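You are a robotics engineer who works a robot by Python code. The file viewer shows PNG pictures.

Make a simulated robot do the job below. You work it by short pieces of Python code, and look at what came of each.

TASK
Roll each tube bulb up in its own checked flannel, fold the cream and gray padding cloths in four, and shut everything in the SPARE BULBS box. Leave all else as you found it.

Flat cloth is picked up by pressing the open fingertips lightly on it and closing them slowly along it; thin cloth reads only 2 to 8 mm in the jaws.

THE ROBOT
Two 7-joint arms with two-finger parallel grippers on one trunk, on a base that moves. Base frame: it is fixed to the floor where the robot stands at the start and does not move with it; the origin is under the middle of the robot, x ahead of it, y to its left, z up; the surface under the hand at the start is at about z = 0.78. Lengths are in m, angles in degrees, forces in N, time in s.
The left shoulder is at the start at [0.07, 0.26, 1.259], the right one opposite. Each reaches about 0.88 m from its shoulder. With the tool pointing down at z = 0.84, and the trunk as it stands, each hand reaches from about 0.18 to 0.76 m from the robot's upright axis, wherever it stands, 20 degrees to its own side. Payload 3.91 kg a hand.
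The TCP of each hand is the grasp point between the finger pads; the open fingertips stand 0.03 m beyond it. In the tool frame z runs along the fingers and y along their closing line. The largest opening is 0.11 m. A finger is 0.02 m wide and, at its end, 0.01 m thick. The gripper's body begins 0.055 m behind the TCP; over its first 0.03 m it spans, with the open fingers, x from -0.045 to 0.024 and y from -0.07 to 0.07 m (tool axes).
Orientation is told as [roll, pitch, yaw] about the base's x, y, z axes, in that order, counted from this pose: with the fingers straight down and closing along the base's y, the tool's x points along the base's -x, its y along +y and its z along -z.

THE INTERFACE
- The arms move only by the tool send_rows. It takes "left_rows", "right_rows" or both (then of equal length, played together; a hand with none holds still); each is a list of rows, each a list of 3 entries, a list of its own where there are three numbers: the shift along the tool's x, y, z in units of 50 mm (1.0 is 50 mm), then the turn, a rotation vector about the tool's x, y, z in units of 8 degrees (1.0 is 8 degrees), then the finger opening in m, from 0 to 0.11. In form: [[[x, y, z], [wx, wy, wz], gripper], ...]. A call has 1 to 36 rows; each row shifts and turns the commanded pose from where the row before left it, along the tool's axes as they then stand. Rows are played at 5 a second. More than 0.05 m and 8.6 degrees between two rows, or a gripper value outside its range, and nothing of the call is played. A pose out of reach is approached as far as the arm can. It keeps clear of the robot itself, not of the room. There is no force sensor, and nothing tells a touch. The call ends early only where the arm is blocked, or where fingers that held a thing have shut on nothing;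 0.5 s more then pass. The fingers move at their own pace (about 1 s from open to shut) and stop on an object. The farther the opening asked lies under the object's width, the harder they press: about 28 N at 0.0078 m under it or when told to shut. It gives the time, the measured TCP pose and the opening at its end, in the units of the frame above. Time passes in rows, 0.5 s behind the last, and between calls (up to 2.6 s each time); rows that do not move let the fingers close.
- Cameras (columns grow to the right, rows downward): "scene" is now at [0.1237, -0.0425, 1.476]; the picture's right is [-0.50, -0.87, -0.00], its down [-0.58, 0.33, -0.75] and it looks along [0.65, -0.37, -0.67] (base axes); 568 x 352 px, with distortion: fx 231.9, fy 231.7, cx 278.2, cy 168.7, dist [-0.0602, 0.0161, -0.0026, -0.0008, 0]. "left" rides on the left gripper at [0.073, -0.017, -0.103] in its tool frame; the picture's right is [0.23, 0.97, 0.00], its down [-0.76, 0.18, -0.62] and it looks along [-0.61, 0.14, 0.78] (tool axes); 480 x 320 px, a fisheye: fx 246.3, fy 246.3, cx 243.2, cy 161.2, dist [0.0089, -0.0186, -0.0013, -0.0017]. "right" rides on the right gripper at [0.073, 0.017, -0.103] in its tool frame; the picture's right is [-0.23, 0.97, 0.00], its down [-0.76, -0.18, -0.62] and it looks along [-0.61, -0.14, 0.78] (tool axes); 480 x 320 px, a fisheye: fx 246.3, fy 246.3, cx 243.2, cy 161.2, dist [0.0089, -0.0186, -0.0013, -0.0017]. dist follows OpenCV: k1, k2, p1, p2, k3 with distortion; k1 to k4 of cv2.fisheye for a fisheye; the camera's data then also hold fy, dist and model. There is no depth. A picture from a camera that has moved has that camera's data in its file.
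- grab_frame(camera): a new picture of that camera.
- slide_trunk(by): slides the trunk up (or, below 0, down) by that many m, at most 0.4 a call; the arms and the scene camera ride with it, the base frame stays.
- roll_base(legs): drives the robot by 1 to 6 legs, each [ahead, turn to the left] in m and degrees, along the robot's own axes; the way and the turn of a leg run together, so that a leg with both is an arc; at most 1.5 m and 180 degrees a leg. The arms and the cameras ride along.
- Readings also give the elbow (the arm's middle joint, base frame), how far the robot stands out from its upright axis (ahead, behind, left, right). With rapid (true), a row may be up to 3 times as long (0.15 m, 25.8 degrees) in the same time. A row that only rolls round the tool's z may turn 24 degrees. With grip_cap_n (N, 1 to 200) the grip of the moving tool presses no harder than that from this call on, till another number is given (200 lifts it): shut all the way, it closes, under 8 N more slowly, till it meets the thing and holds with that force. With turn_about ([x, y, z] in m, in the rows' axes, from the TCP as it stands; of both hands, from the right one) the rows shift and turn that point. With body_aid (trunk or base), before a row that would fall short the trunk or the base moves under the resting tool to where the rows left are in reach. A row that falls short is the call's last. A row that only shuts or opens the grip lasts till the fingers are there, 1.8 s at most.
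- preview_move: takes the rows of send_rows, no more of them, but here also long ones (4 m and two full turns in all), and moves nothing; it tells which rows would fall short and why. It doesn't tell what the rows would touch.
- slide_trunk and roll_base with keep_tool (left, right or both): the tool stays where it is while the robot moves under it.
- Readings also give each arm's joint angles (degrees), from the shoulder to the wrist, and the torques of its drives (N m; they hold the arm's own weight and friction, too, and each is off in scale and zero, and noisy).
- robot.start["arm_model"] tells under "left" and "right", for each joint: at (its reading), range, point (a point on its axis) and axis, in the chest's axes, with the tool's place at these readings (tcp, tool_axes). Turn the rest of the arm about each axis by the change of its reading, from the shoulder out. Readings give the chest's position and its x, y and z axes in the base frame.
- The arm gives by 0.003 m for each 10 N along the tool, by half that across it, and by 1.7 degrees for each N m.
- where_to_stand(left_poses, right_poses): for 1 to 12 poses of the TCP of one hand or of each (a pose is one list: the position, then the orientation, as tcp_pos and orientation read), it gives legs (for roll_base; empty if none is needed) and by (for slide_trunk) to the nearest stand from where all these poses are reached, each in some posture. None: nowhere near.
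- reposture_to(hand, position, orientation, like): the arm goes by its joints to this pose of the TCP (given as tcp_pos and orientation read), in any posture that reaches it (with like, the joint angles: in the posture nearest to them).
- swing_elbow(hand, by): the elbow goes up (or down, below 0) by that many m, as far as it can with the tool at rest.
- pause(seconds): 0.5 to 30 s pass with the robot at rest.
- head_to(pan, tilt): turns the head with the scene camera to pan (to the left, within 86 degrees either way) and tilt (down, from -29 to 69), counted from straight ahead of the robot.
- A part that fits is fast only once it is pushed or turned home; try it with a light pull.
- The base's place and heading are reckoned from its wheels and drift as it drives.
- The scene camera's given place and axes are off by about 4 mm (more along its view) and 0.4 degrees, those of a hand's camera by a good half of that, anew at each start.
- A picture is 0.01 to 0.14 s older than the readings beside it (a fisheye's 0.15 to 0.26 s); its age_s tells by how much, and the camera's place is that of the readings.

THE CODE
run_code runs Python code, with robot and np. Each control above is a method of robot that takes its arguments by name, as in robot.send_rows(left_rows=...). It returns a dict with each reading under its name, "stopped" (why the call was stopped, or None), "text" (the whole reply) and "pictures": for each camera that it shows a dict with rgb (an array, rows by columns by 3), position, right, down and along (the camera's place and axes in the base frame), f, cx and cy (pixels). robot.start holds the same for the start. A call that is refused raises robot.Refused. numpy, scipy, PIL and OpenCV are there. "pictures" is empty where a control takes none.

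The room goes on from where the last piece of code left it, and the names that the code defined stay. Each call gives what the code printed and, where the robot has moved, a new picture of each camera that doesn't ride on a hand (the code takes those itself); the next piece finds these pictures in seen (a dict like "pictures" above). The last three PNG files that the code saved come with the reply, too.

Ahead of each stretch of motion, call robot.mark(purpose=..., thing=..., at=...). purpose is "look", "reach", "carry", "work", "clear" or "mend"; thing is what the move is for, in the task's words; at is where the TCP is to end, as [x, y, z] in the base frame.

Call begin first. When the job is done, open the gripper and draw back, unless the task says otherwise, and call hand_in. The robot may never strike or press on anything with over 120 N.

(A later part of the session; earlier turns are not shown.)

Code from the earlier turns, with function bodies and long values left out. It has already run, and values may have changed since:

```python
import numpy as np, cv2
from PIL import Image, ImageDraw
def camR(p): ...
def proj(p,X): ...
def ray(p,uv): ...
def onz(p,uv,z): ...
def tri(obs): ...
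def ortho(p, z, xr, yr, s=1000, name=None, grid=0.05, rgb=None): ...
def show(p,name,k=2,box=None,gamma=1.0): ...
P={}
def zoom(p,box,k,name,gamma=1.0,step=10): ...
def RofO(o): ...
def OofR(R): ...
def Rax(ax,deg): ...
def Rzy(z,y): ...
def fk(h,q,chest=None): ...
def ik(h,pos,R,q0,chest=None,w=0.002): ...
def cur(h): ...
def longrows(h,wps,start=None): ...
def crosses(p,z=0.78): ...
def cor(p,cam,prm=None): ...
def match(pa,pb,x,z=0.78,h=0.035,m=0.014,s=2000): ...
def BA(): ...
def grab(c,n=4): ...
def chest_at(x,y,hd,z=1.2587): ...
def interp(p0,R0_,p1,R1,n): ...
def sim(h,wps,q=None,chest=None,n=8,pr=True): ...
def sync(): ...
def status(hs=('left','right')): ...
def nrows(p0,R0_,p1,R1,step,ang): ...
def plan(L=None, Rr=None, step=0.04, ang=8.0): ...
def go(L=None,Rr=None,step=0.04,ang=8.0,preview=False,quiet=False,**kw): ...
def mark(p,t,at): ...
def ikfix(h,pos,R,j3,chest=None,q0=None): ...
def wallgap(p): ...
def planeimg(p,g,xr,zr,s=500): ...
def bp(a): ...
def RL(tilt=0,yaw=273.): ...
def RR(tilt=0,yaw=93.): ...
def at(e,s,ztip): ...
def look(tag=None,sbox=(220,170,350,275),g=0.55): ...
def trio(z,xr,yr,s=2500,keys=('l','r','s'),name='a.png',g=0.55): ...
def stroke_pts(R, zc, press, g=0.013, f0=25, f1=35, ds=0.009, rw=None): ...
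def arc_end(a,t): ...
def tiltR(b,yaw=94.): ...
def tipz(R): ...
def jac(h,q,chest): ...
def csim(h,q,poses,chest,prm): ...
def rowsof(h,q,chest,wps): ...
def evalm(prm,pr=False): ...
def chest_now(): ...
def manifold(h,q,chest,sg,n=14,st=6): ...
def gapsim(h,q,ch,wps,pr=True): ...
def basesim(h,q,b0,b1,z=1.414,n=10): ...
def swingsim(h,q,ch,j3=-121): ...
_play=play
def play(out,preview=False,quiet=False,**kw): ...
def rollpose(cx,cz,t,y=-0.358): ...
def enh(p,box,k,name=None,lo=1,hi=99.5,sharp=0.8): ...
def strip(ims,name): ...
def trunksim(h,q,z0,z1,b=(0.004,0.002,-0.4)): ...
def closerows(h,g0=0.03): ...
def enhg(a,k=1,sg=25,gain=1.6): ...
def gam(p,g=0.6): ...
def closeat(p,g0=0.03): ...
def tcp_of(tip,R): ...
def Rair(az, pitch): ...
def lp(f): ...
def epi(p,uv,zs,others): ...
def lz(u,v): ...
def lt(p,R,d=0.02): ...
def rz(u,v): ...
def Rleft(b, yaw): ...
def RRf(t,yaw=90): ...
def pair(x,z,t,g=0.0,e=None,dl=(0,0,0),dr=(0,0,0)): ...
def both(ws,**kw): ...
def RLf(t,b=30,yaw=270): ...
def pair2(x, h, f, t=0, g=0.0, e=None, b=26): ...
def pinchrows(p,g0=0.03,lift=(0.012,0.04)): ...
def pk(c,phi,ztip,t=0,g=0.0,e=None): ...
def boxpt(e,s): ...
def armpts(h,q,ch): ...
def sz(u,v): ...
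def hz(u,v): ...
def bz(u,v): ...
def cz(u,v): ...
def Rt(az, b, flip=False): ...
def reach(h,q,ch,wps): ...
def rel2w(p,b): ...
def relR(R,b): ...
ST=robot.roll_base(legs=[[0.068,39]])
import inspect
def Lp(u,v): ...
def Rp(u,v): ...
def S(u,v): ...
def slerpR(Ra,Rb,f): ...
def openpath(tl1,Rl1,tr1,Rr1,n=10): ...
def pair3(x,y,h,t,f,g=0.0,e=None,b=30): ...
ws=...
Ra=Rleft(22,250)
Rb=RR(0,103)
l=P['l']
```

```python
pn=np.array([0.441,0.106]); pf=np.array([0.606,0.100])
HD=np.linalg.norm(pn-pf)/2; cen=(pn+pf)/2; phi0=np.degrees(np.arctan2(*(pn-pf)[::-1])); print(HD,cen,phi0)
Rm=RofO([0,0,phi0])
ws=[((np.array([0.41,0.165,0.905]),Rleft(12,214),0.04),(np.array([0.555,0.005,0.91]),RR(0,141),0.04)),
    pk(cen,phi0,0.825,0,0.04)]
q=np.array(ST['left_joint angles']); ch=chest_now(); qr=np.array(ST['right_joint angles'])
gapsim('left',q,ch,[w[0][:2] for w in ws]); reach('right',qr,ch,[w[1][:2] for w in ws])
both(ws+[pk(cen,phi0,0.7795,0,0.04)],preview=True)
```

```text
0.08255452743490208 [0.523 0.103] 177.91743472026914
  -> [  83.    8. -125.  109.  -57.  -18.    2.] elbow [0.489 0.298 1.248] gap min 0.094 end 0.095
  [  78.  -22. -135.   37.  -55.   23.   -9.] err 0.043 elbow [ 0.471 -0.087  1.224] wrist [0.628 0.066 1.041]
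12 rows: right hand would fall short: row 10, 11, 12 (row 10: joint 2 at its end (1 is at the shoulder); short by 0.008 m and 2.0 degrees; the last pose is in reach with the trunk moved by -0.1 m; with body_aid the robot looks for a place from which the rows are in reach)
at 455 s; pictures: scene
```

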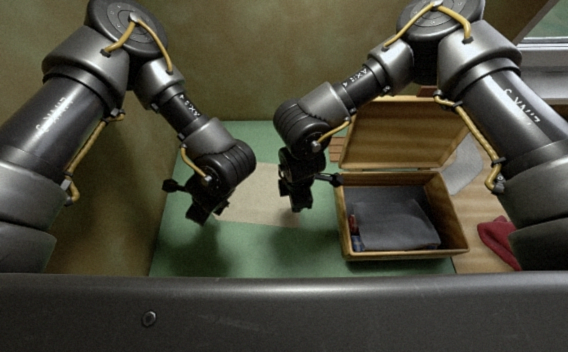

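```python
print({k:v for k,v in ST.items() if 'stand' in k or 'out' in k})
for k,v in P.items():
    if k.startswith('s') and isinstance(v,dict) and 'position' in v:
        al=v['along']; print(k,np.round(v['position'],3),round(float(np.degrees(np.arctan2(al[1],al[0]))),1),end=' | ')
print()
for cz in (1.26,1.23,1.20):
    print('chest',cz)
    ch2=(np.array([ch[0][0],ch[0][1],cz]),ch[1])
    seq=ws+[pk(cen,phi0,0.7795)]
    ql=gapsim('left',q,ch2,[cur('left')]+[w[0][:2] for w in seq]); qr2=reach('right',qr,ch2,[cur('right')]+[w[1][:2] for w in seq])
    up=[pk(cen,phi0,0.86),pk(cen+[-0.015,-0.01],170,0.96),pk((0.47,0.05),150,1.05),pk((0.44,0.02),129,1.075)]
    ql=gapsim('left',ql,ch2,[w[0][:2] for w in up]); qr2=reach('right',qr2,ch2,[w[1][:2] for w in up])
    ch3=chest_at(ch[0][0],ch[0][1],-35,cz)
    for e,z,t in [(0.07,1.075,5),(0.15,1.035,11),(0.185,0.975,13),(0.16,0.94,10),(0.09,0.903,5),(0.04,0.88,0)]:
        w=pk(boxpt(e,0.003),94.2,z,t); ql=reach('left',ql,ch3,[w[0][:2]]); qr2=reach('right',qr2,ch3,[w[1][:2]])
```

```text
{"left joints allow a turn about the tool's z of": [280.0, -60.0], "right joints allow a turn about the tool's z of": [70.0, -280.0], 'stands out': [0.52, 0.28, 0.33, 0.33]}
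scene0 [ 0.134 -0.049  1.467] -29.7 | s1 [0.131 0.016 1.446] 12.3 | s2 [ 0.113 -0.007  1.429] -4.7 | s3 [ 0.133 -0.025  1.454] 0.1 | s4 [ 0.132 -0.025  1.453] 0.1 | s5 [ 0.132 -0.025  1.455] 0.1 | s6 [ 0.132 -0.025  1.609] 0.1 | s7 [ 0.126 -0.001  1.595] 0.5 | s12 [ 0.126 -0.     1.596] 0.4 | s [ 0.192 -0.01   1.496] 4.1 | s13 [ 0.126 -0.001  1.595] 0.5 | s14 [ 0.126 -0.     1.595] 0.4 | sg0 [ 0.128 -0.001  1.495] -0.1 | sg1 [ 0.128 -0.001  1.495] -0.2 | sg2 [ 0.129 -0.     1.496] -0.2 | sg3 [ 0.128 -0.001  1.495] -0.2 | sg4 [ 0.128 -0.001  1.495] -0.2 | sg5 [ 0.128 -0.001  1.495] -0.2 | sg6 [ 0.128 -0.     1.496] -0.2 | sg7 [ 0.128 -0.001  1.495] -0.2 | sg8 [ 0.128 -0.001  1.496] -0.2 | sg9 [ 0.128 -0.001  1.496] -0.2 | sg10 [ 0.128 -0.001  1.496] -0.2 | sg11 [ 0.128 -0.001  1.495] -0.2 | sg12 [ 0.128 -0.001  1.496] -0.2 | sg13 [ 0.128 -0.     1.496] -0.2 | sg14 [ 0.129 -0.001  1.495] -0.2 | sg15 [ 0.128 -0.     1.495] -0.2 | sg16 [ 0.128 -0.001  1.496] -0.2 | sg17 [ 0.129 -0.001  1.495] -0.2 | sg18 [ 0.128 -0.     1.495] -0.2 | sg19 [ 0.128 -0.001  1.495] -0.2 | sg20 [ 0.128 -0.001  1.495] -0.2 | sg21 [ 0.128 -0.001  1.495] -0.2 | sg22 [ 0.128 -0.001  1.495] -0.2 | sg23 [ 0.105 -0.072  1.494] -34.9 | sg24 [ 0.105 -0.073  1.495] -34.8 | sc1 [ 0.192 -0.009  1.494] 4.0 | sc2 [ 0.192 -0.01   1.494] 4.1 | sc3 [ 0.192 -0.009  1.494] 4.0 | sc4 [ 0.192 -0.01   1.493] 4.0 | sc5 [ 0.192 -0.009  1.494] 4.0 | sc6 [ 0.191 -0.01   1.495] 4.1 | sx0 [ 0.191 -0.01   1.495] 4.1 | sh1 [ 0.192 -0.01   1.491] 4.1 | so1 [ 0.192 -0.01   1.494] 4.0 | so2 [ 0.192 -0.01   1.495] 4.0 | so3 [ 0.191 -0.01   1.494] 4.1 | so4 [ 0.192 -0.01   1.496] 4.1 | 
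chest 1.26
  -> [  84.    8. -125.  110.  -57.  -17.    3.] elbow [0.491 0.297 1.202] gap min 0.095 end 0.095
  [  79.  -22. -133.   39.  -57.   22.  -10.] err 0.034 elbow [ 0.473 -0.086  1.177] wrist [0.624 0.073 0.996]
  -> [ 126.    9. -105.  138.  -57.   18.  -16.] elbow [0.426 0.297 1.478] gap min 0.083 end 0.091
  [ 120.    8. -106.  116.  -66.   22.   73.] err 0.000 elbow [ 0.486 -0.276  1.442] wrist [ 0.492 -0.044  1.295]
  [ 127.   -5. -109.  115.  -59.   23.  -21.] err 0.000 elbow [ 0.487 -0.072  1.475] wrist [ 0.366 -0.251  1.294]
  [ 123.   19. -118.  111.  -61.   19.   52.] err 0.000 elbow [ 0.175 -0.533  1.447] wrist [ 0.379 -0.416  1.294]
  [ 123.   -4. -119.  112.  -59.   15.  -30.] err 0.000 elbow [ 0.507 -0.071  1.454] wrist [ 0.423 -0.247  1.251]
  [ 116.   13. -120.   99.  -55.   13.   48.] err 0.000 elbow [ 0.222 -0.516  1.409] wrist [ 0.436 -0.411  1.251]
  [ 115.   -3. -125.  108.  -60.    7.  -34.] err 0.000 elbow [ 0.53  -0.083  1.405] wrist [ 0.451 -0.245  1.189]
  [ 108.    9. -121.   91.  -52.    8.   44.] err 0.000 elbow [ 0.253 -0.508  1.36 ] wrist [ 0.463 -0.409  1.189]
  [ 110.   -4. -123.  108.  -60.    4.  -33.] err 0.000 elbow [ 0.537 -0.093  1.37 ] wrist [ 0.437 -0.246  1.157]
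  [ 104.   10. -122.   93.  -53.    6.   44.] err 0.000 elbow [ 0.253 -0.516  1.337] wrist [ 0.449 -0.41   1.157]
  [ 103.   -8. -121.  109.  -60.    1.  -27.] err 0.000 elbow [ 0.524 -0.12   1.33 ] wrist [ 0.386 -0.249  1.122]
  [ 101.   15. -123.  103.  -56.    1.   46.] err 0.000 elbow [ 0.233 -0.542  1.316] wrist [ 0.398 -0.414  1.122]
  [  98.  -11. -119.  108.  -59.   -1.  -25.] err 0.000 elbow [ 0.517 -0.132  1.298] wrist [ 0.356 -0.252  1.1  ]
  [  99.   18. -123.  107.  -58.   -1.   48.] err 0.000 elbow [ 0.223 -0.554  1.3  ] wrist [ 0.368 -0.416  1.1  ]
chest 1.23
  -> [  89.    7. -125.  114.  -58.  -15.    7.] elbow [0.494 0.296 1.202] gap min 0.097 end 0.097
  [  85.  -22. -131.   46.  -57.   22.   -6.] err 0.014 elbow [ 0.479 -0.085  1.177] wrist [0.614 0.089 0.999]
  -> [ 131.   11. -103.  137.  -57.   24.  -17.] elbow [0.407 0.307 1.47 ] gap min 0.078 end 0.079
  [ 124.    9. -106.  115.  -66.   26.   72.] err 0.000 elbow [ 0.471 -0.279  1.436] wrist [ 0.492 -0.044  1.295]
  [ 131.   -4. -108.  114.  -59.   27.  -22.] err 0.000 elbow [ 0.478 -0.059  1.467] wrist [ 0.366 -0.251  1.294]
  [ 127.   19. -118.  111.  -61.   24.   51.] err 0.000 elbow [ 0.164 -0.524  1.438] wrist [ 0.379 -0.416  1.294]
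  [ 127.   -3. -118.  112.  -59.   19.  -30.] err 0.000 elbow [ 0.498 -0.059  1.447] wrist [ 0.423 -0.247  1.251]
  [ 120.   13. -120.   99.  -55.   17.   48.] err 0.000 elbow [ 0.214 -0.509  1.402] wrist [ 0.436 -0.411  1.251]
  [ 120.   -3. -124.  109.  -59.   10.  -34.] err 0.000 elbow [ 0.522 -0.073  1.401] wrist [ 0.451 -0.245  1.189]
  [ 112.    9. -121.   92.  -52.   11.   45.] err 0.000 elbow [ 0.246 -0.504  1.354] wrist [ 0.463 -0.409  1.189]
  [ 114.   -4. -123.  109.  -59.    7.  -32.] err 0.000 elbow [ 0.53  -0.086  1.368] wrist [ 0.437 -0.246  1.157]
  [ 108.   10. -122.   94.  -53.    9.   45.] err 0.000 elbow [ 0.247 -0.514  1.332] wrist [ 0.449 -0.41   1.157]
  [ 108.   -8. -119.  111.  -59.    4.  -25.] err 0.000 elbow [ 0.52  -0.114  1.331] wrist [ 0.386 -0.249  1.122]
  [ 105.   15. -122.  105.  -56.    4.   48.] err 0.000 elbow [ 0.228 -0.54   1.312] wrist [ 0.398 -0.414  1.122]
  [ 103.  -10. -117.  111.  -58.    2.  -22.] err 0.000 elbow [ 0.514 -0.129  1.299] wrist [ 0.356 -0.252  1.1  ]
  [ 103.   18. -123.  110.  -59.    3.   50.] err 0.000 elbow [ 0.219 -0.553  1.297] wrist [ 0.368 -0.416  1.1  ]
chest 1.2
  -> [  93.    7. -125.  118.  -58.  -12.   10.] elbow [0.496 0.295 1.203] gap min 0.096 end 0.098
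  [  89.  -22. -130.   52.  -56.   23.   -3.] err 0.001 elbow [ 0.482 -0.084  1.177] wrist [0.607 0.099 0.999]
  -> [ 134.   12. -102.  135.  -57.   29.  -18.] elbow [0.388 0.316 1.459] gap min 0.069 end 0.069
  [ 129.    9. -106.  114.  -65.   31.   71.] err 0.000 elbow [ 0.455 -0.282  1.429] wrist [ 0.492 -0.044  1.295]
  [ 134.   -3. -107.  112.  -59.   32.  -24.] err 0.000 elbow [ 0.468 -0.045  1.456] wrist [ 0.366 -0.251  1.294]
  [ 131.   19. -118.  109.  -61.   28.   51.] err 0.000 elbow [ 0.154 -0.514  1.429] wrist [ 0.379 -0.416  1.294]
  [ 131.   -2. -118.  111.  -59.   23.  -32.] err 0.000 elbow [ 0.488 -0.046  1.438] wrist [ 0.423 -0.247  1.251]
  [ 123.   13. -120.   98.  -55.   21.   48.] err 0.000 elbow [ 0.205 -0.501  1.393] wrist [ 0.436 -0.411  1.251]
  [ 124.   -2. -123.  110.  -59.   14.  -34.] err 0.000 elbow [ 0.513 -0.063  1.395] wrist [ 0.451 -0.245  1.189]
  [ 115.    9. -121.   93.  -52.   15.   46.] err 0.000 elbow [ 0.239 -0.499  1.347] wrist [ 0.463 -0.409  1.189]
  [ 119.   -3. -122.  110.  -59.   11.  -32.] err 0.000 elbow [ 0.523 -0.077  1.365] wrist [ 0.437 -0.246  1.157]
  [ 112.   11. -122.   95.  -54.   12.   46.] err 0.000 elbow [ 0.241 -0.51   1.326] wrist [ 0.449 -0.41   1.157]
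  [ 113.   -8. -118.  112.  -58.    8.  -24.] err 0.000 elbow [ 0.514 -0.107  1.33 ] wrist [ 0.386 -0.249  1.122]
  [ 109.   16. -122.  106.  -56.    7.   49.] err 0.000 elbow [ 0.222 -0.537  1.308] wrist [ 0.398 -0.414  1.122]
  [ 108.  -10. -116.  113.  -57.    6.  -21.] err 0.000 elbow [ 0.511 -0.123  1.299] wrist [ 0.356 -0.252  1.1  ]
  [ 107.   18. -123.  112.  -59.    6.   51.] err 0.000 elbow [ 0.213 -0.55   1.294] wrist [ 0.368 -0.416  1.1  ]
at 455 s; pictures: none, as the robot has not moved
```

```python
lo,ro=P['lo1'],P['ro1']
for nm,p,uv in [('l',lo,(331/2.5,366/2.5)),('l',lo,(333/2.5,440/2.5)),('r',ro,(845/2.5,300/2.5)),('r',ro,(922/2.5,300/2.5))]:
    v=ray(p,uv)[0]
    print(nm,[ (p['position']+v*(x-p['position'][0])/v[0]).round(3).tolist() for x in (0.22,0.19,0.16,0.13)])
for dz in (0.11,0.125,0.14):
    w0=((np.array([0.41,0.165,0.94]),Rleft(12,214),0.04),(np.array([0.555,0.005,0.95]),RR(0,141),0.04))
    print(dz); both([w0,pk(cen,phi0,0.81+dz,0,0.04),pk(cen,phi0,0.7795+dz,0,0.04)],preview=True)
```

```text
l [[0.22, 0.175, 1.182], [0.19, 0.167, 1.146], [0.16, 0.159, 1.109], [0.13, 0.152, 1.072]]
l [[0.22, 0.144, 1.176], [0.19, 0.131, 1.137], [0.16, 0.117, 1.099], [0.13, 0.103, 1.061]]
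r [[0.22, 0.017, 1.171], [0.19, 0.046, 1.134], [0.16, 0.075, 1.097], [0.13, 0.104, 1.06]]
r [[0.22, -0.005, 1.216], [0.19, 0.019, 1.189], [0.16, 0.044, 1.161], [0.13, 0.068, 1.134]]
0.11
11 rows: every row is in reach
0.125
11 rows: every row is in reach
0.14
11 rows: every row is in reach
at 455 s; pictures: scene
```

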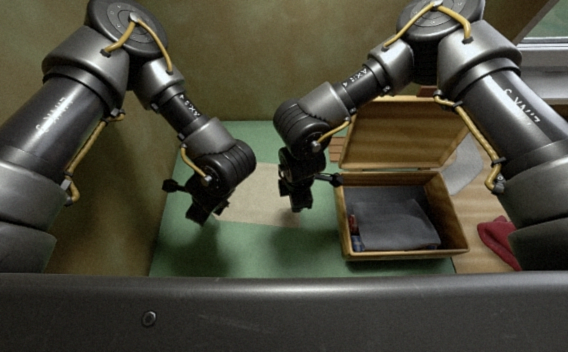

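```python
w0=((np.array([0.41,0.165,0.94]),Rleft(12,214),0.04),(np.array([0.555,0.005,0.95]),RR(0,141),0.04))
mark('reach','middle line of the cream padding cloth',(pf[0],pf[1],0.8095))
both([w0,pk(cen,phi0,0.935,0,0.04)],quiet=True)
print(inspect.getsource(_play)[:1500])
```

```text
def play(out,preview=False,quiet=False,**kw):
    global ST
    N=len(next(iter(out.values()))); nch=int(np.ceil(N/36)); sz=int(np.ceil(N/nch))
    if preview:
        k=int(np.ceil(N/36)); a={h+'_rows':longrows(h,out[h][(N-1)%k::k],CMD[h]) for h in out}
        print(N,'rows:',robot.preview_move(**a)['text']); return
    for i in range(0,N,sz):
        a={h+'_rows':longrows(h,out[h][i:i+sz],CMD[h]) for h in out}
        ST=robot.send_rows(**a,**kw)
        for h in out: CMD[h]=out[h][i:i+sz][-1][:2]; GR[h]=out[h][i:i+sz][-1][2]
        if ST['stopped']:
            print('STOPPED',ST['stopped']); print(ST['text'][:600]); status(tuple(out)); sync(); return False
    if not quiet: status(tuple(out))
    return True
at 457 s; pictures: scene
```

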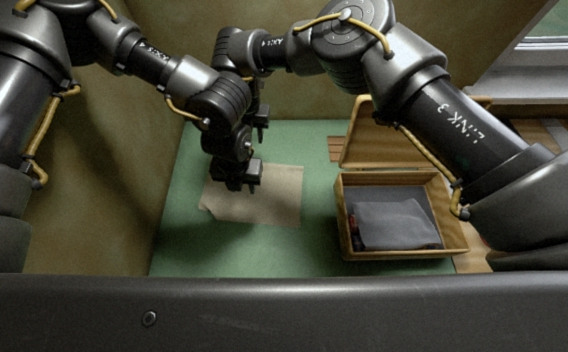

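```python
status()
look('m0')
ortho(P['l'],0.785,(0.36,0.70),(-0.12,0.32),s=2200,name='a.png',rgb=gam(P['l']));
ortho(P['r'],0.785,(0.36,0.70),(-0.12,0.32),s=2200,name='b.png',rgb=gam(P['r']));
ortho(P['s'],0.785,(0.36,0.70),(-0.12,0.32),s=2200,name='c.png',rgb=gam(P['s']));
```

```text
left pos [0.4411, 0.104, 0.9658] ori [0.1, 0.0, 178.0] w 0.0396 dev(mm) [ 0.1 -2.   0.8] elbow [0.493, 0.301, 1.348] 
   q [97.6, 8.6, -120.2, 122.1, -61.1, -8.3, 13.6] tq [19.18, 1.01, 5.72, 0.42, -0.1, -0.2, 0.08]
right pos [0.6075, 0.1, 0.9646] ori [-0.1, -0.3, 177.9] w 0.0403 dev(mm) [ 1.5 -0.  -0.4] elbow [0.487, -0.092, 1.315] 
   q [93.2, -20.7, -123.7, 54.3, -62.2, 22.4, -4.6] tq [31.19, 1.88, 4.42, -2.27, 0.05, 0.07, 0.05]
t 457.1 stopped None base [0.0676, -0.0181, 4.1] chest z 1.313
at 457 s; pictures: a.png, b.png, c.png
```

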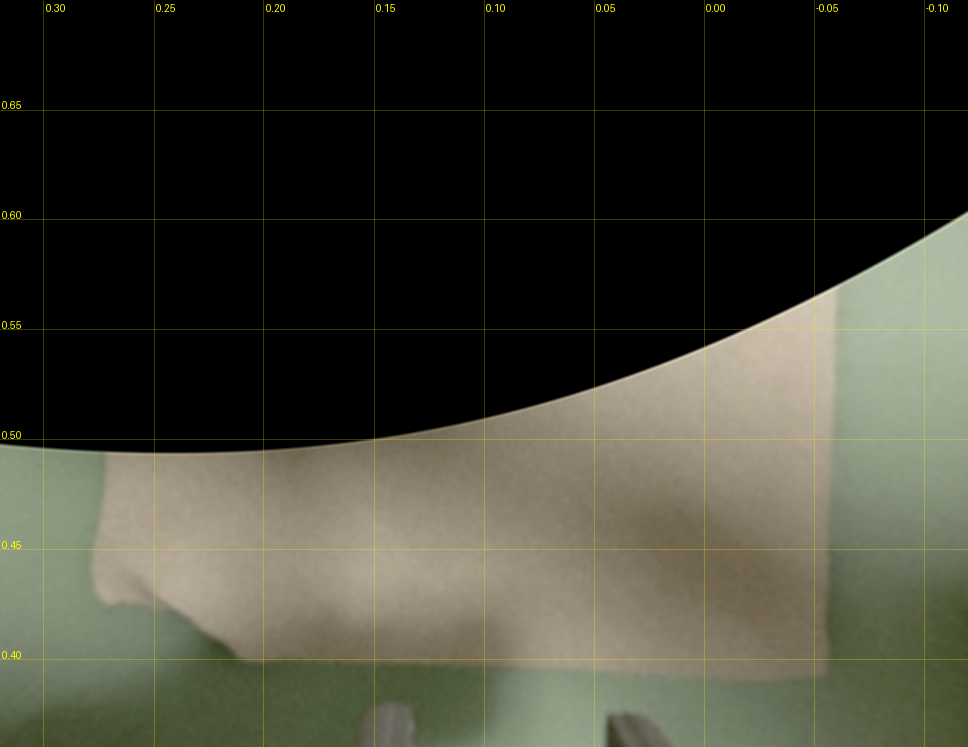

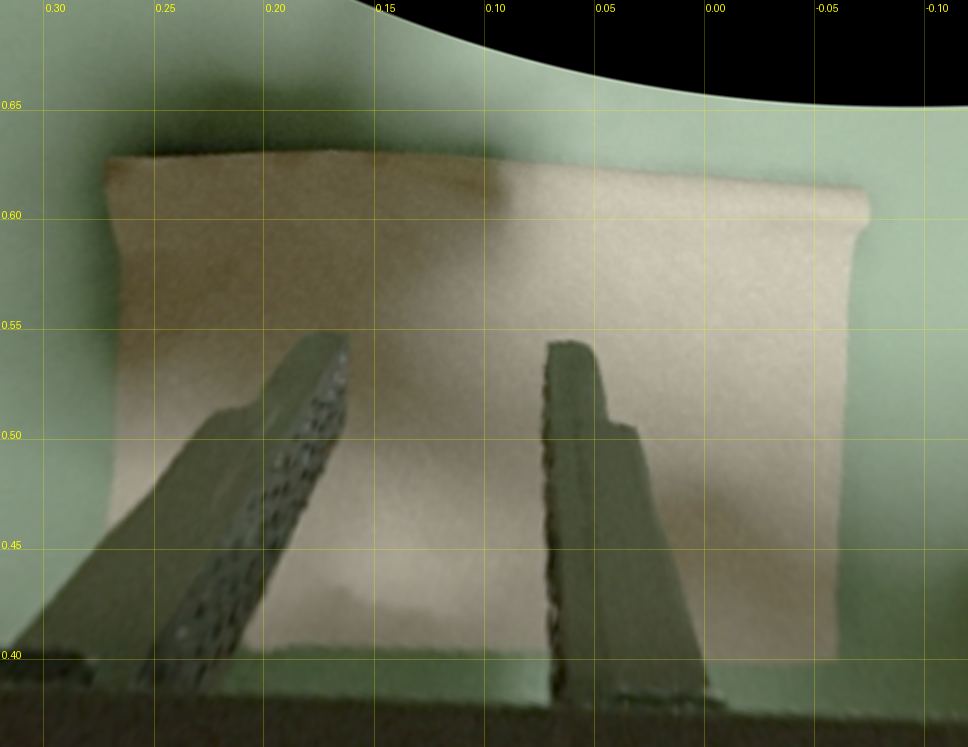

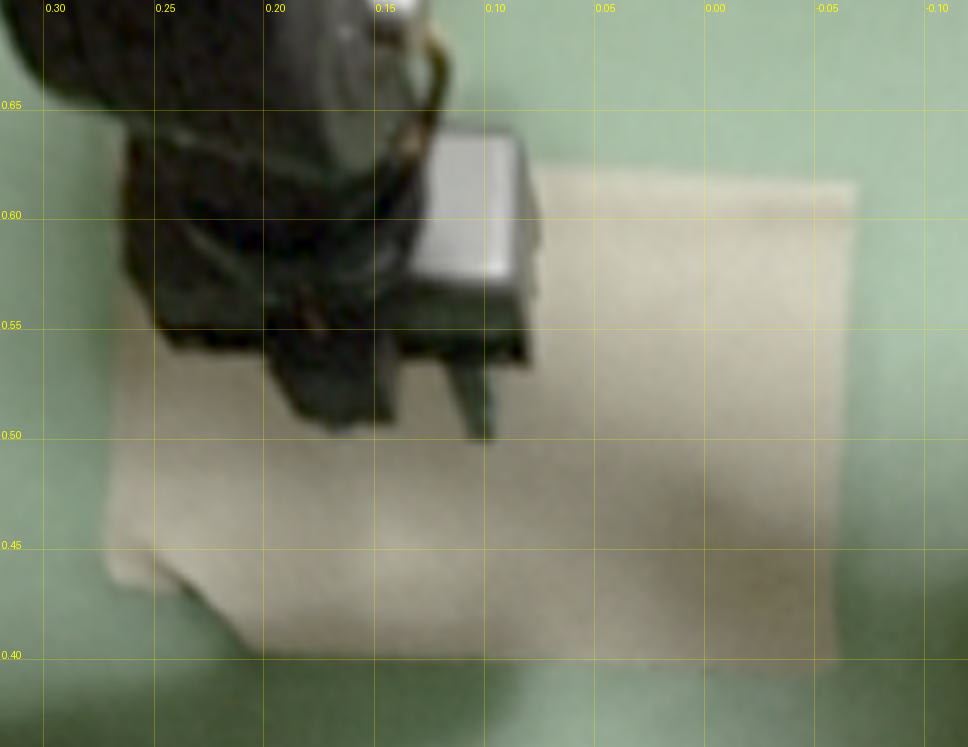

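```python
ST=robot.slide_trunk(by=-0.125); print(ST['stopped']); sync()
print(cur('left')[0],cur('right')[0],ST['chest position'])
pn=np.array([0.443,0.107]); pf=np.array([0.607,0.100])
HD=np.linalg.norm(pn-pf)/2; cen=(pn+pf)/2; phi0=np.degrees(np.arctan2(*(pn-pf)[::-1]))
ws=[pk(cen,phi0,0.789,0,0.04,1),pk(cen,phi0,0.7800,0,0.04,2)]
both(ws,grip_cap_n=22)
```

```text
None
[0.441 0.104 0.841] [0.608 0.101 0.841] [0.0654, -0.017, 1.1865]
left pos [0.4434, 0.1069, 0.8124] ori [0.1, 0.2, 177.6] w 0.0396 dev(mm) [ 0.4 -0.1  2.4] elbow [0.494, 0.303, 1.197] 
   q [93.7, 8.7, -121.9, 119.0, -60.3, -11.3, 10.1] tq [16.42, -0.41, 5.37, 0.98, 0.25, 0.17, 0.03]
right pos [0.6067, 0.0996, 0.812] ori [-0.1, 0.3, 177.8] w 0.0403 dev(mm) [-0.3 -0.4  2. ] elbow [0.485, -0.09, 1.164] 
   q [88.7, -21.0, -122.8, 50.8, -63.1, 18.5, -7.4] tq [27.31, 0.54, 3.03, -1.67, 0.08, -0.11, -0.07]
t 460.0 stopped None base [0.0676, -0.0181, 4.1] chest z 1.1882
gap now 0.090 (predicted end 0.092, min 0.091)
at 460 s; pictures: scene
```

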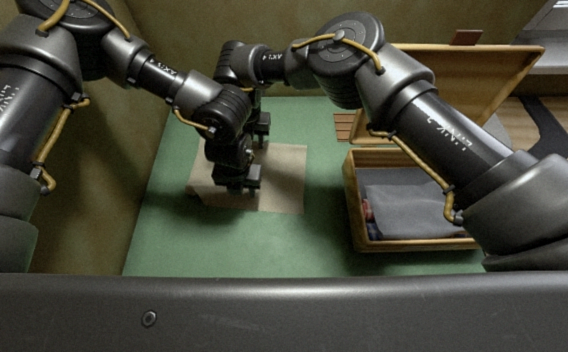

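```python
gs=[0.036,0.032,0.028,0.024,0.020,0.016,0.012,0.0,0.0,0.0,0.0]
ws=[pk(cen,phi0,0.7800-0.0001*((k+1)%2),0,g,1) for k,g in enumerate(gs)]+[pk(cen,phi0,0.792,0,0.0,1),pk(cen,phi0,0.82,0,0.0,2)]
mark('work','fold the cream padding cloth in four',(pf[0],pf[1],0.85))
both(ws,grip_cap_n=22)
look('m1')
enh(P['s'],(150,100,350,250),6,'c.png');
```

```text
left pos [0.4429, 0.1071, 0.8499] ori [0.3, 0.1, 177.7] w 0.0022 dev(mm) [-0.1  0.1 -0.1] elbow [0.491, 0.308, 1.227] 
   q [98.3, 9.7, -118.8, 122.9, -62.2, -7.5, 13.3] tq [20.37, -0.53, 6.91, -0.2, -0.08, 0.07, 0.07]
right pos [0.6067, 0.0991, 0.8494] ori [0.1, 0.0, 177.7] w 0.0022 dev(mm) [-0.3 -0.9 -0.6] elbow [0.489, -0.097, 1.191] 
   q [93.1, -19.7, -119.5, 54.5, -66.1, 19.7, -6.3] tq [30.34, 1.28, 3.91, -2.56, -0.17, 0.12, -0.05]
t 465.0 stopped None base [0.0676, -0.0181, 4.1] chest z 1.1878
gap now 0.084 (predicted end 0.090, min 0.089)
at 465 s; pictures: scene, a.png, b.png, c.png
```

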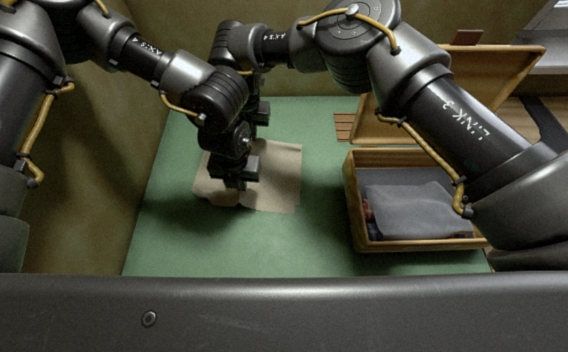

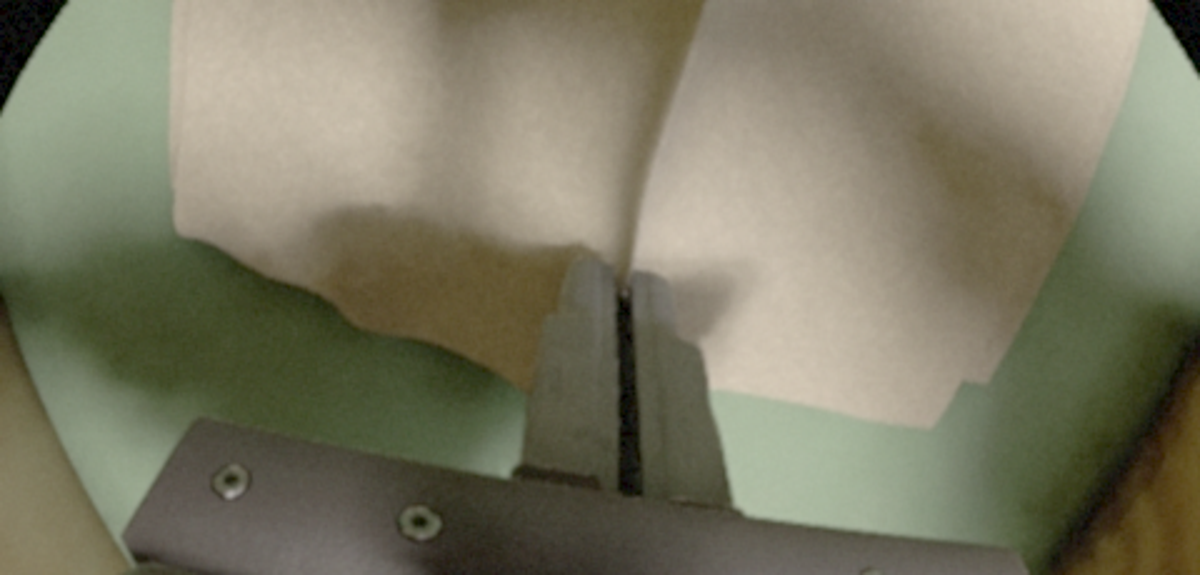

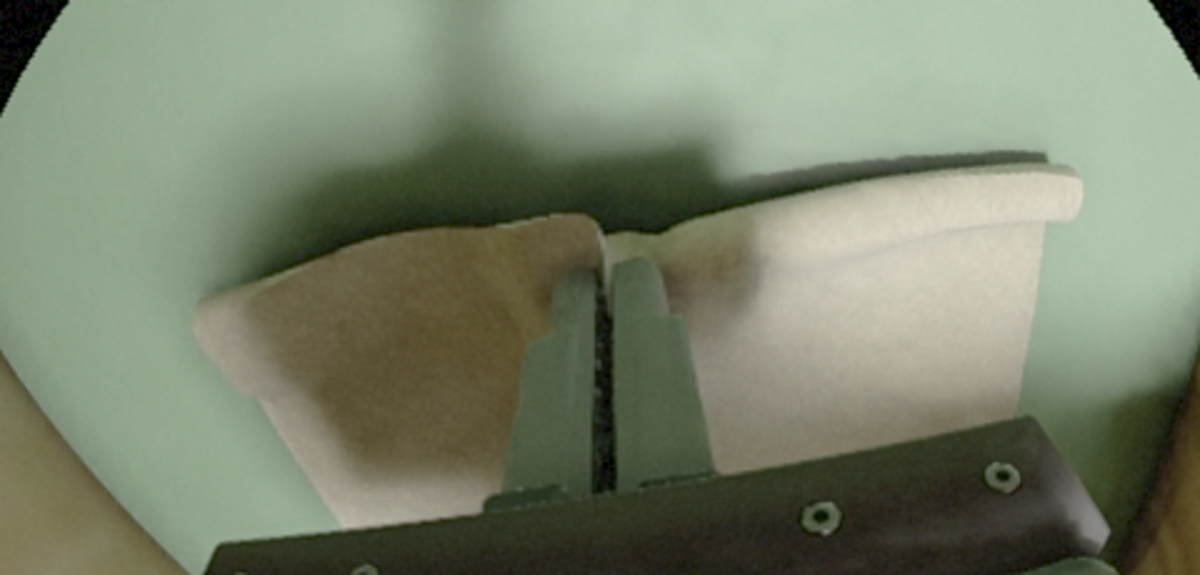

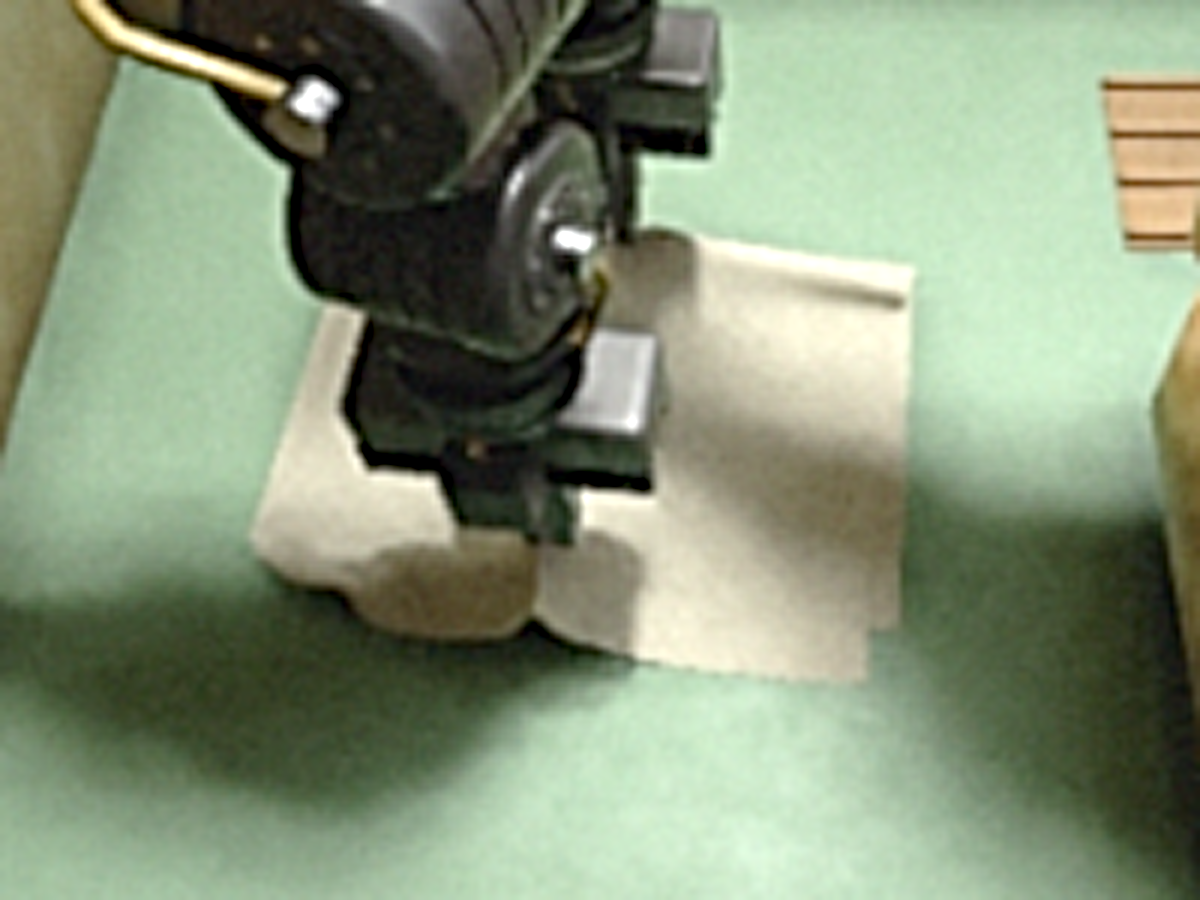

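```python
ortho(P['l'],0.783,(0.36,0.70),(-0.12,0.32),s=2400,name='a.png',grid=0.02,rgb=gam(P['l']));
ortho(P['s'],0.783,(0.36,0.70),(-0.12,0.32),s=2400,name='c.png',grid=0.02,rgb=gam(P['s']));
ims=[]
for k in ['g19','g20','g21','g22']:
    row=[]
    for c in 'lr':
        p=P.get(c+k)
        if p is not None:
            print(c+k,p['position'].round(3)); row.append(gam(p)[:230])
    if len(row)==2: ims.append(np.hstack(row))
Image.fromarray(np.vstack(ims)).resize((1248,int(len(ims)*230*1.3))).save('b.png')
```

```text
lg19 [0.301 0.199 0.992]
rg19 [ 0.319 -0.152  0.975]
lg20 [0.406 0.071 0.95 ]
rg20 [0.577 0.037 0.954]
lg21 [0.406 0.071 0.965]
rg21 [0.577 0.038 0.967]
lg22 [0.4   0.013 1.19 ]
rg22 [ 0.477 -0.143  1.193]
at 465 s; pictures: a.png, c.png, b.png
```

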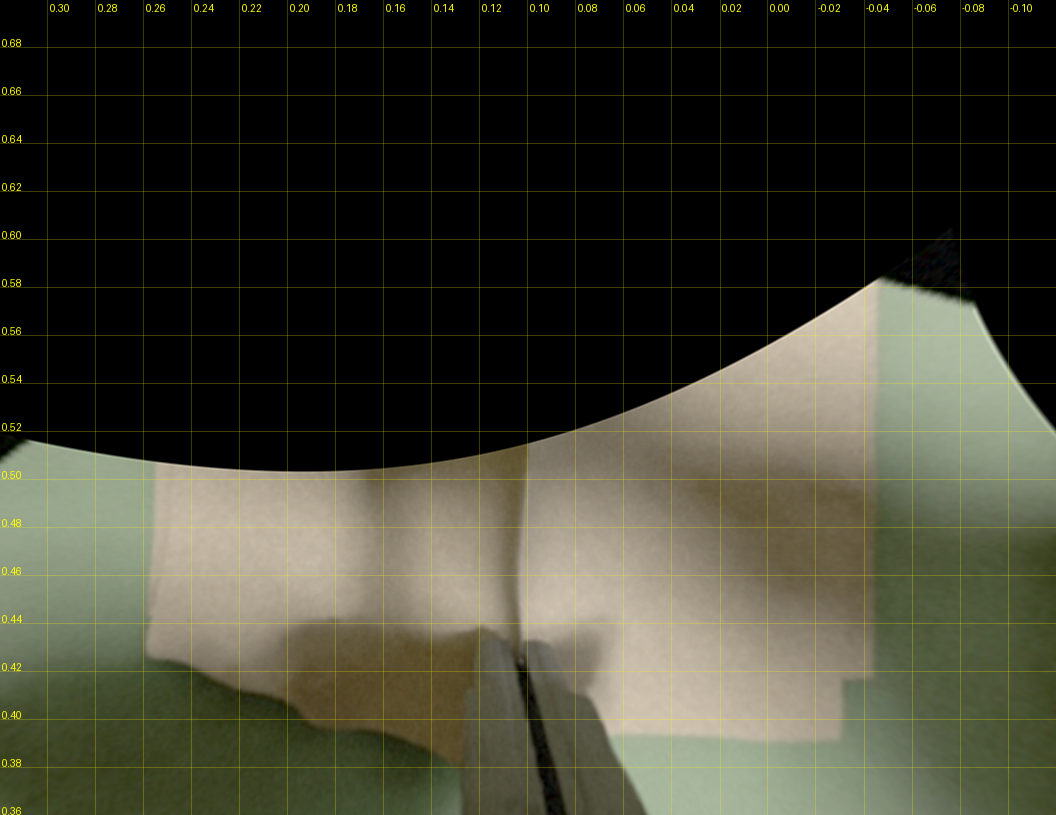

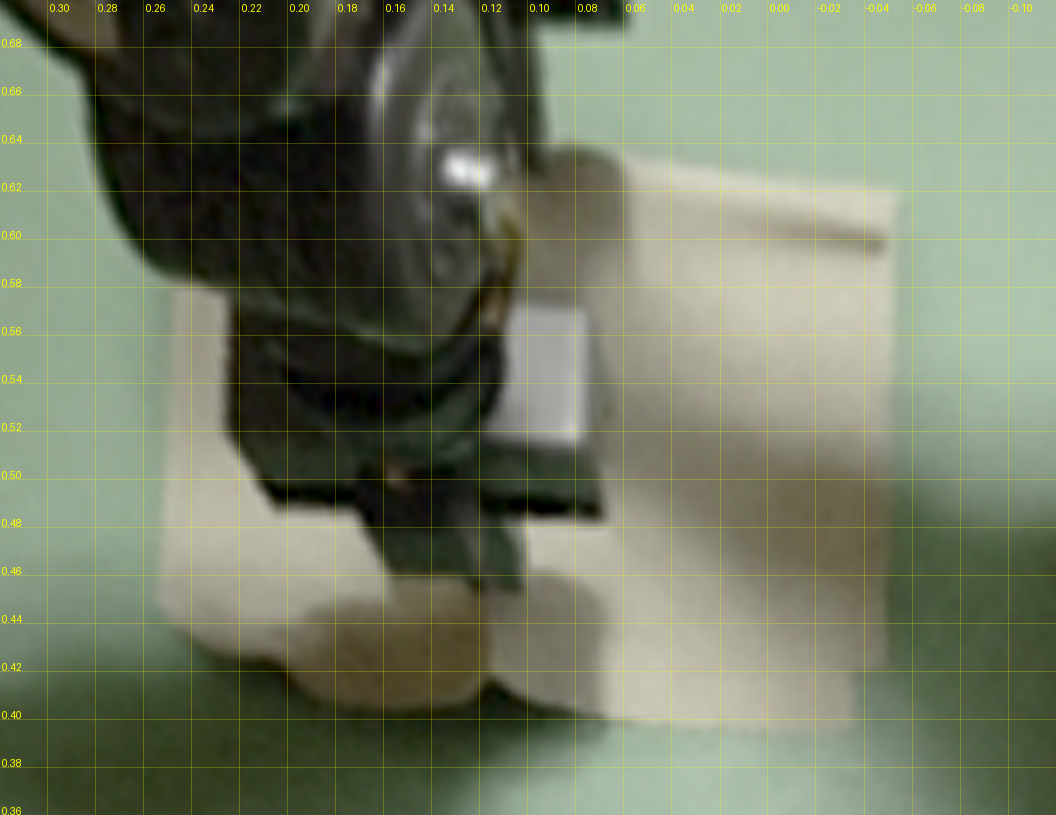

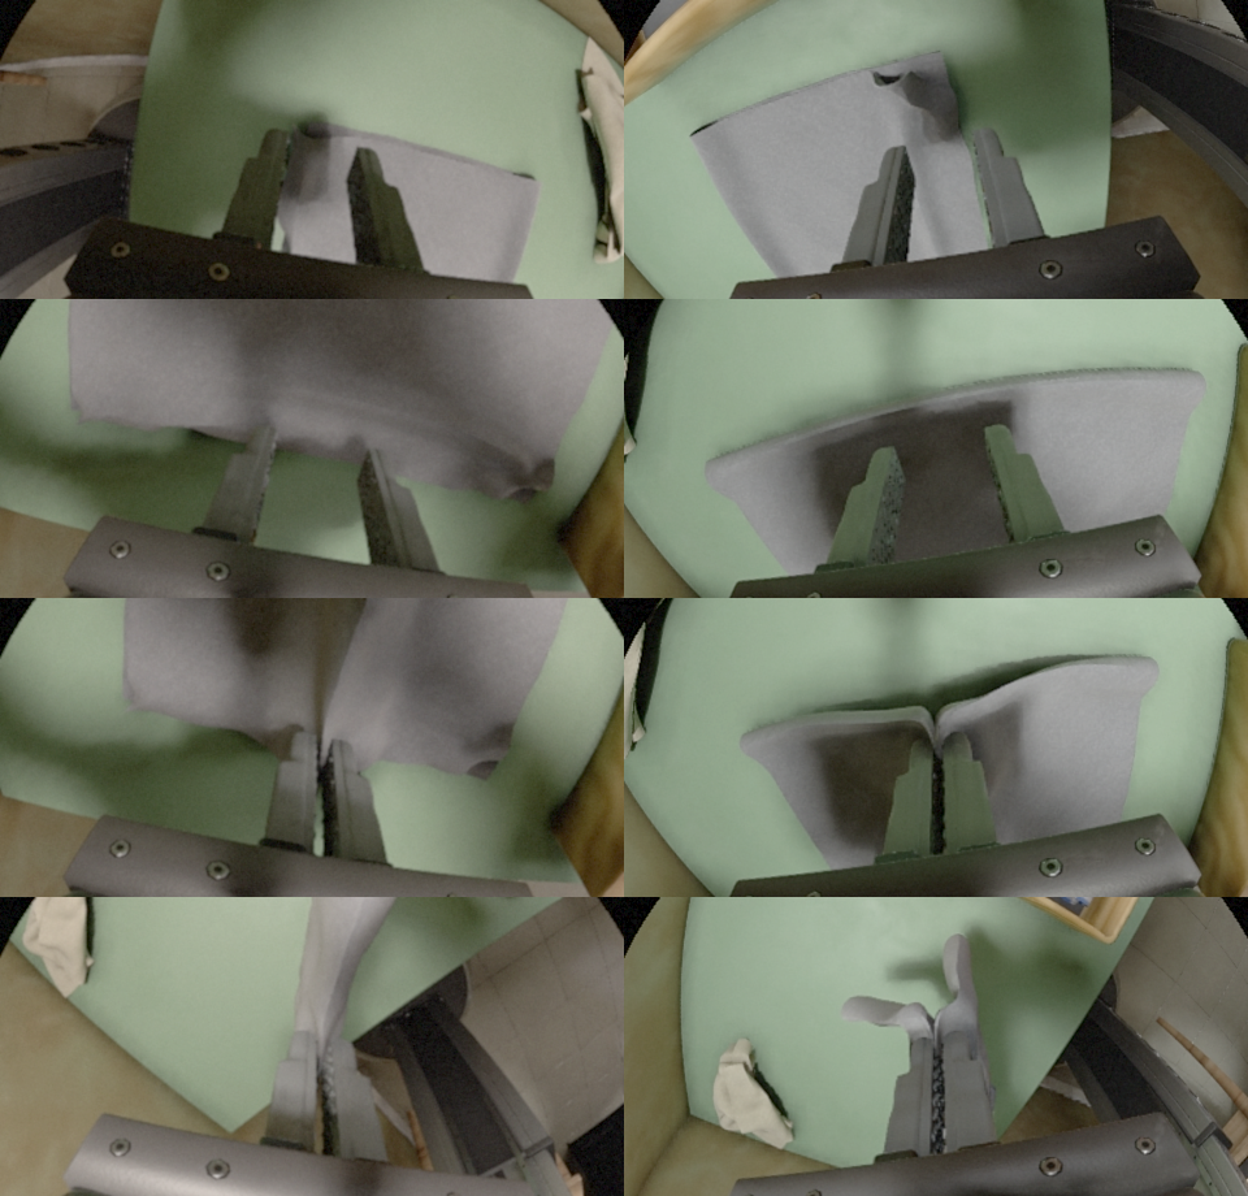

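```python
pn=np.array([0.445,0.107]); pf=np.array([0.607,0.100])
HD=np.linalg.norm(pn-pf)/2; cen=(pn+pf)/2; phi0=np.degrees(np.arctan2(*(pn-pf)[::-1]))
ws=[pk(cen,phi0,0.806,0,0.0,1),pk(cen,phi0,0.806,0,0.058,1)]
both(ws+[pk(cen,phi0,0.7793,0,0.058,2)],preview=True)
mark('mend','cream padding cloth, both layers',(pf[0],pf[1],0.8093))
both(ws,quiet=True,grip_cap_n=22)
look('m2')
enh(P['s'],(150,100,350,250),6,'c.png');
print(ST['left_width'],ST['right_width'])
```

```text
4 rows: every row is in reach
0.0576 0.0583
at 467 s; pictures: scene, a.png, b.png, c.png
```

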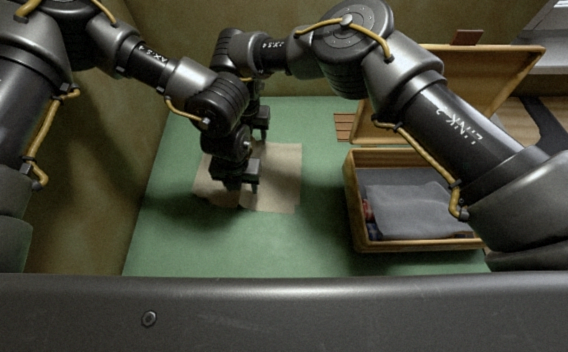

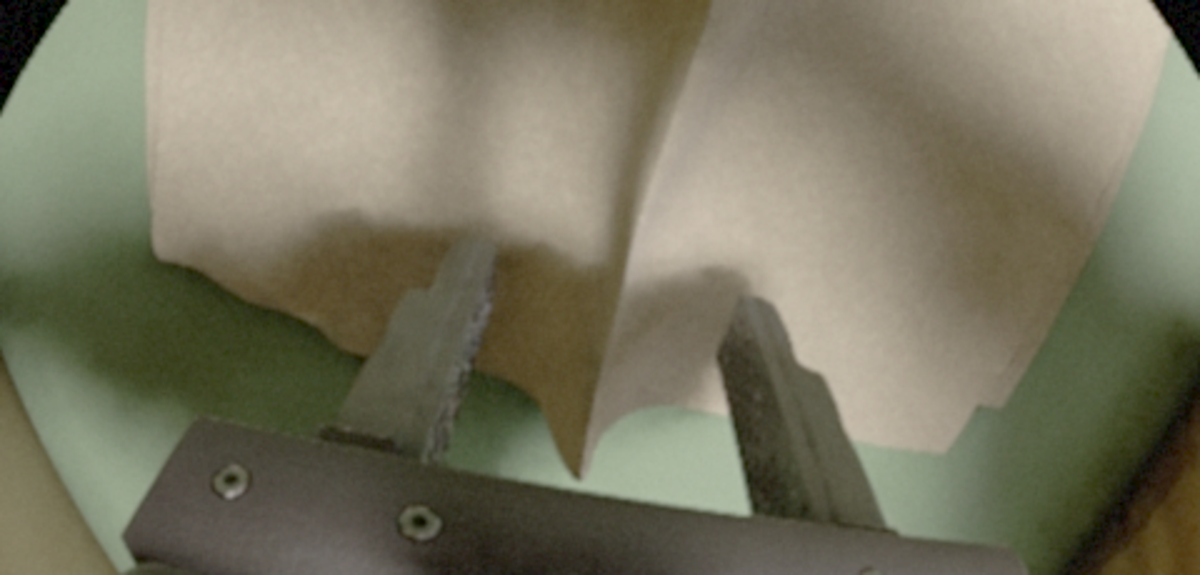

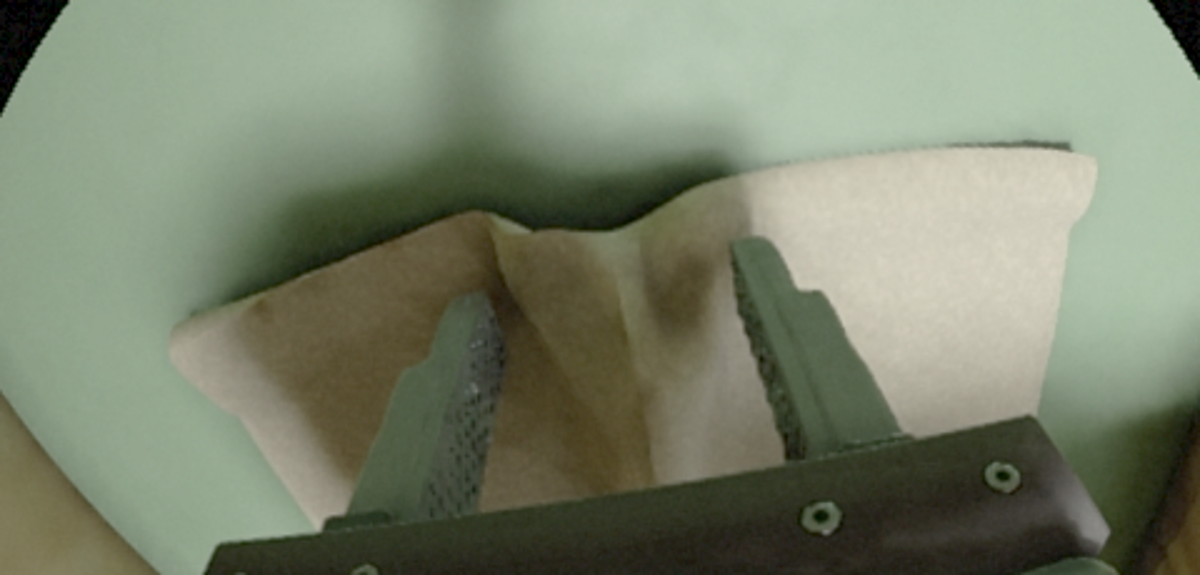

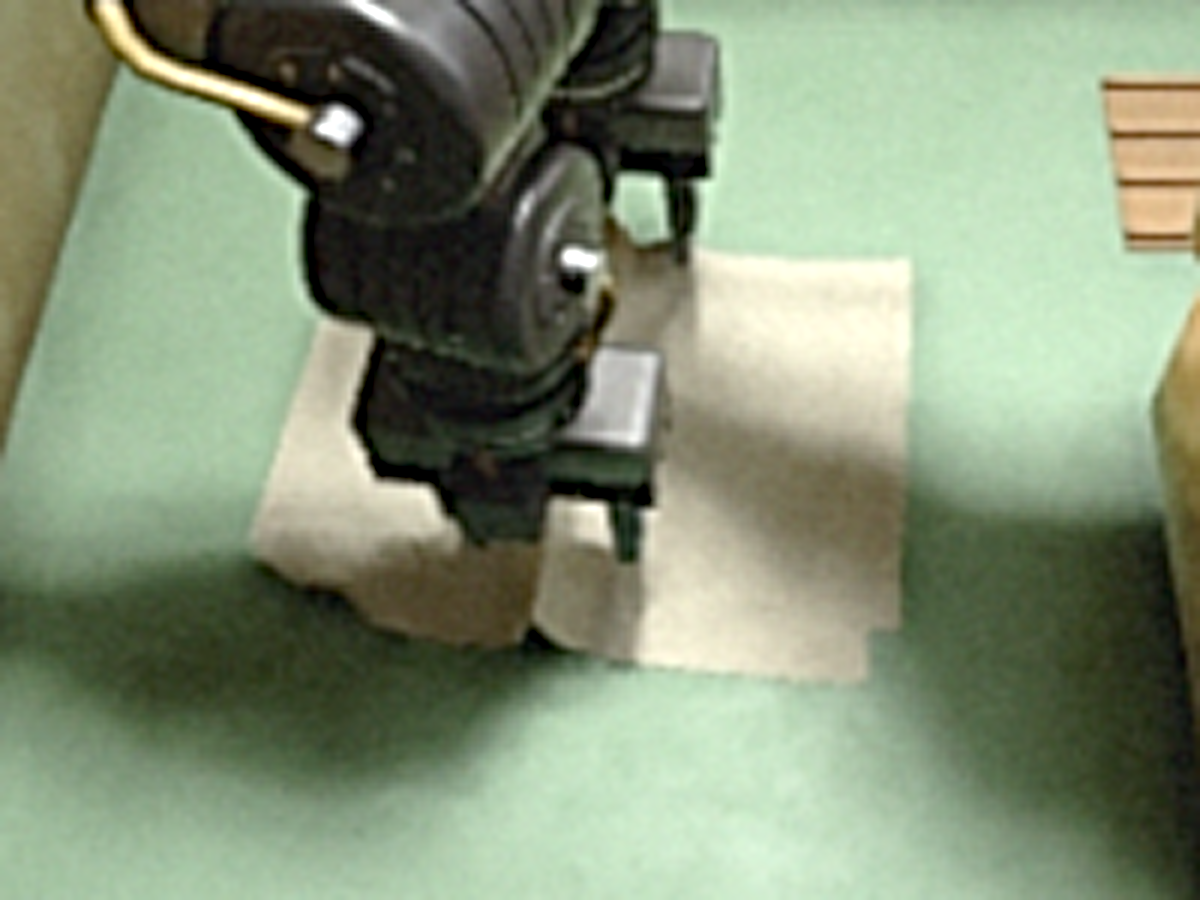

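```python
both([pk(cen,phi0,0.787,0,0.058,1),pk(cen,phi0,0.7795,0,0.058,2)],grip_cap_n=22)
gs=[0.054,0.049,0.044,0.039,0.034,0.029,0.024,0.019,0.014,0.0,0.0,0.0,0.0]
ws=[pk(cen,phi0,0.7795-0.0001*((k+1)%2),0,g,1) for k,g in enumerate(gs)]+[pk(cen,phi0,0.792,0,0.0,1),pk(cen,phi0,0.81,0,0.0,1)]
mark('work','fold the cream padding cloth in four',(pf[0],pf[1],0.84))
both(ws,grip_cap_n=22)
look('m3')
ortho(P['s'],0.783,(0.36,0.70),(-0.12,0.32),s=2400,name='c.png',grid=0.02,rgb=gam(P['s']));
```

```text
left pos [0.445, 0.107, 0.8124] ori [0.1, 0.1, 177.5] w 0.0576 dev(mm) [-0.   0.   2.9] elbow [0.494, 0.304, 1.197] 
   q [94.4, 8.8, -121.8, 119.0, -60.1, -10.6, 9.9] tq [16.63, -1.14, 5.62, 0.33, 0.52, -0.02, 0.12]
right pos [0.6066, 0.099, 0.812] ori [0.1, 0.2, 177.7] w 0.0581 dev(mm) [-0.4 -1.   2.5] elbow [0.485, -0.09, 1.162] 
   q [89.0, -21.0, -122.2, 50.6, -63.9, 18.6, -7.7] tq [26.51, 0.82, 3.17, -0.86, 0.05, 0.06, 0.01]
t 467.5 stopped None base [0.0676, -0.0181, 4.1] chest z 1.1839
gap now 0.089 (predicted end 0.091, min 0.089)
left pos [0.4447, 0.1073, 0.8399] ori [0.0, 0.0, 177.5] w 0.0038 dev(mm) [-0.3  0.3 -0.1] elbow [0.492, 0.3061, 1.22] 
   q [97.8, 9.3, -119.6, 121.9, -61.8, -7.7, 12.4] tq [19.0, -0.53, 6.62, 0.44, -0.07, -0.01, 0.1]
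right pos [0.6064, 0.0989, 0.8397] ori [0.1, 0.1, 177.4] w 0.0034 dev(mm) [-0.6 -1.1 -0.3] elbow [0.489, -0.097, 1.182] 
   q [92.3, -19.7, -119.3, 54.2, -66.1, 18.7, -6.3] tq [30.35, 1.43, 3.76, -2.04, 0.0, -0.06, 0.01]
t 473.8 stopped None base [0.0676, -0.0181, 4.1] chest z 1.1835
gap now 0.086 (predicted end 0.090, min 0.089)
at 474 s; pictures: scene, a.png, b.png, c.png
```

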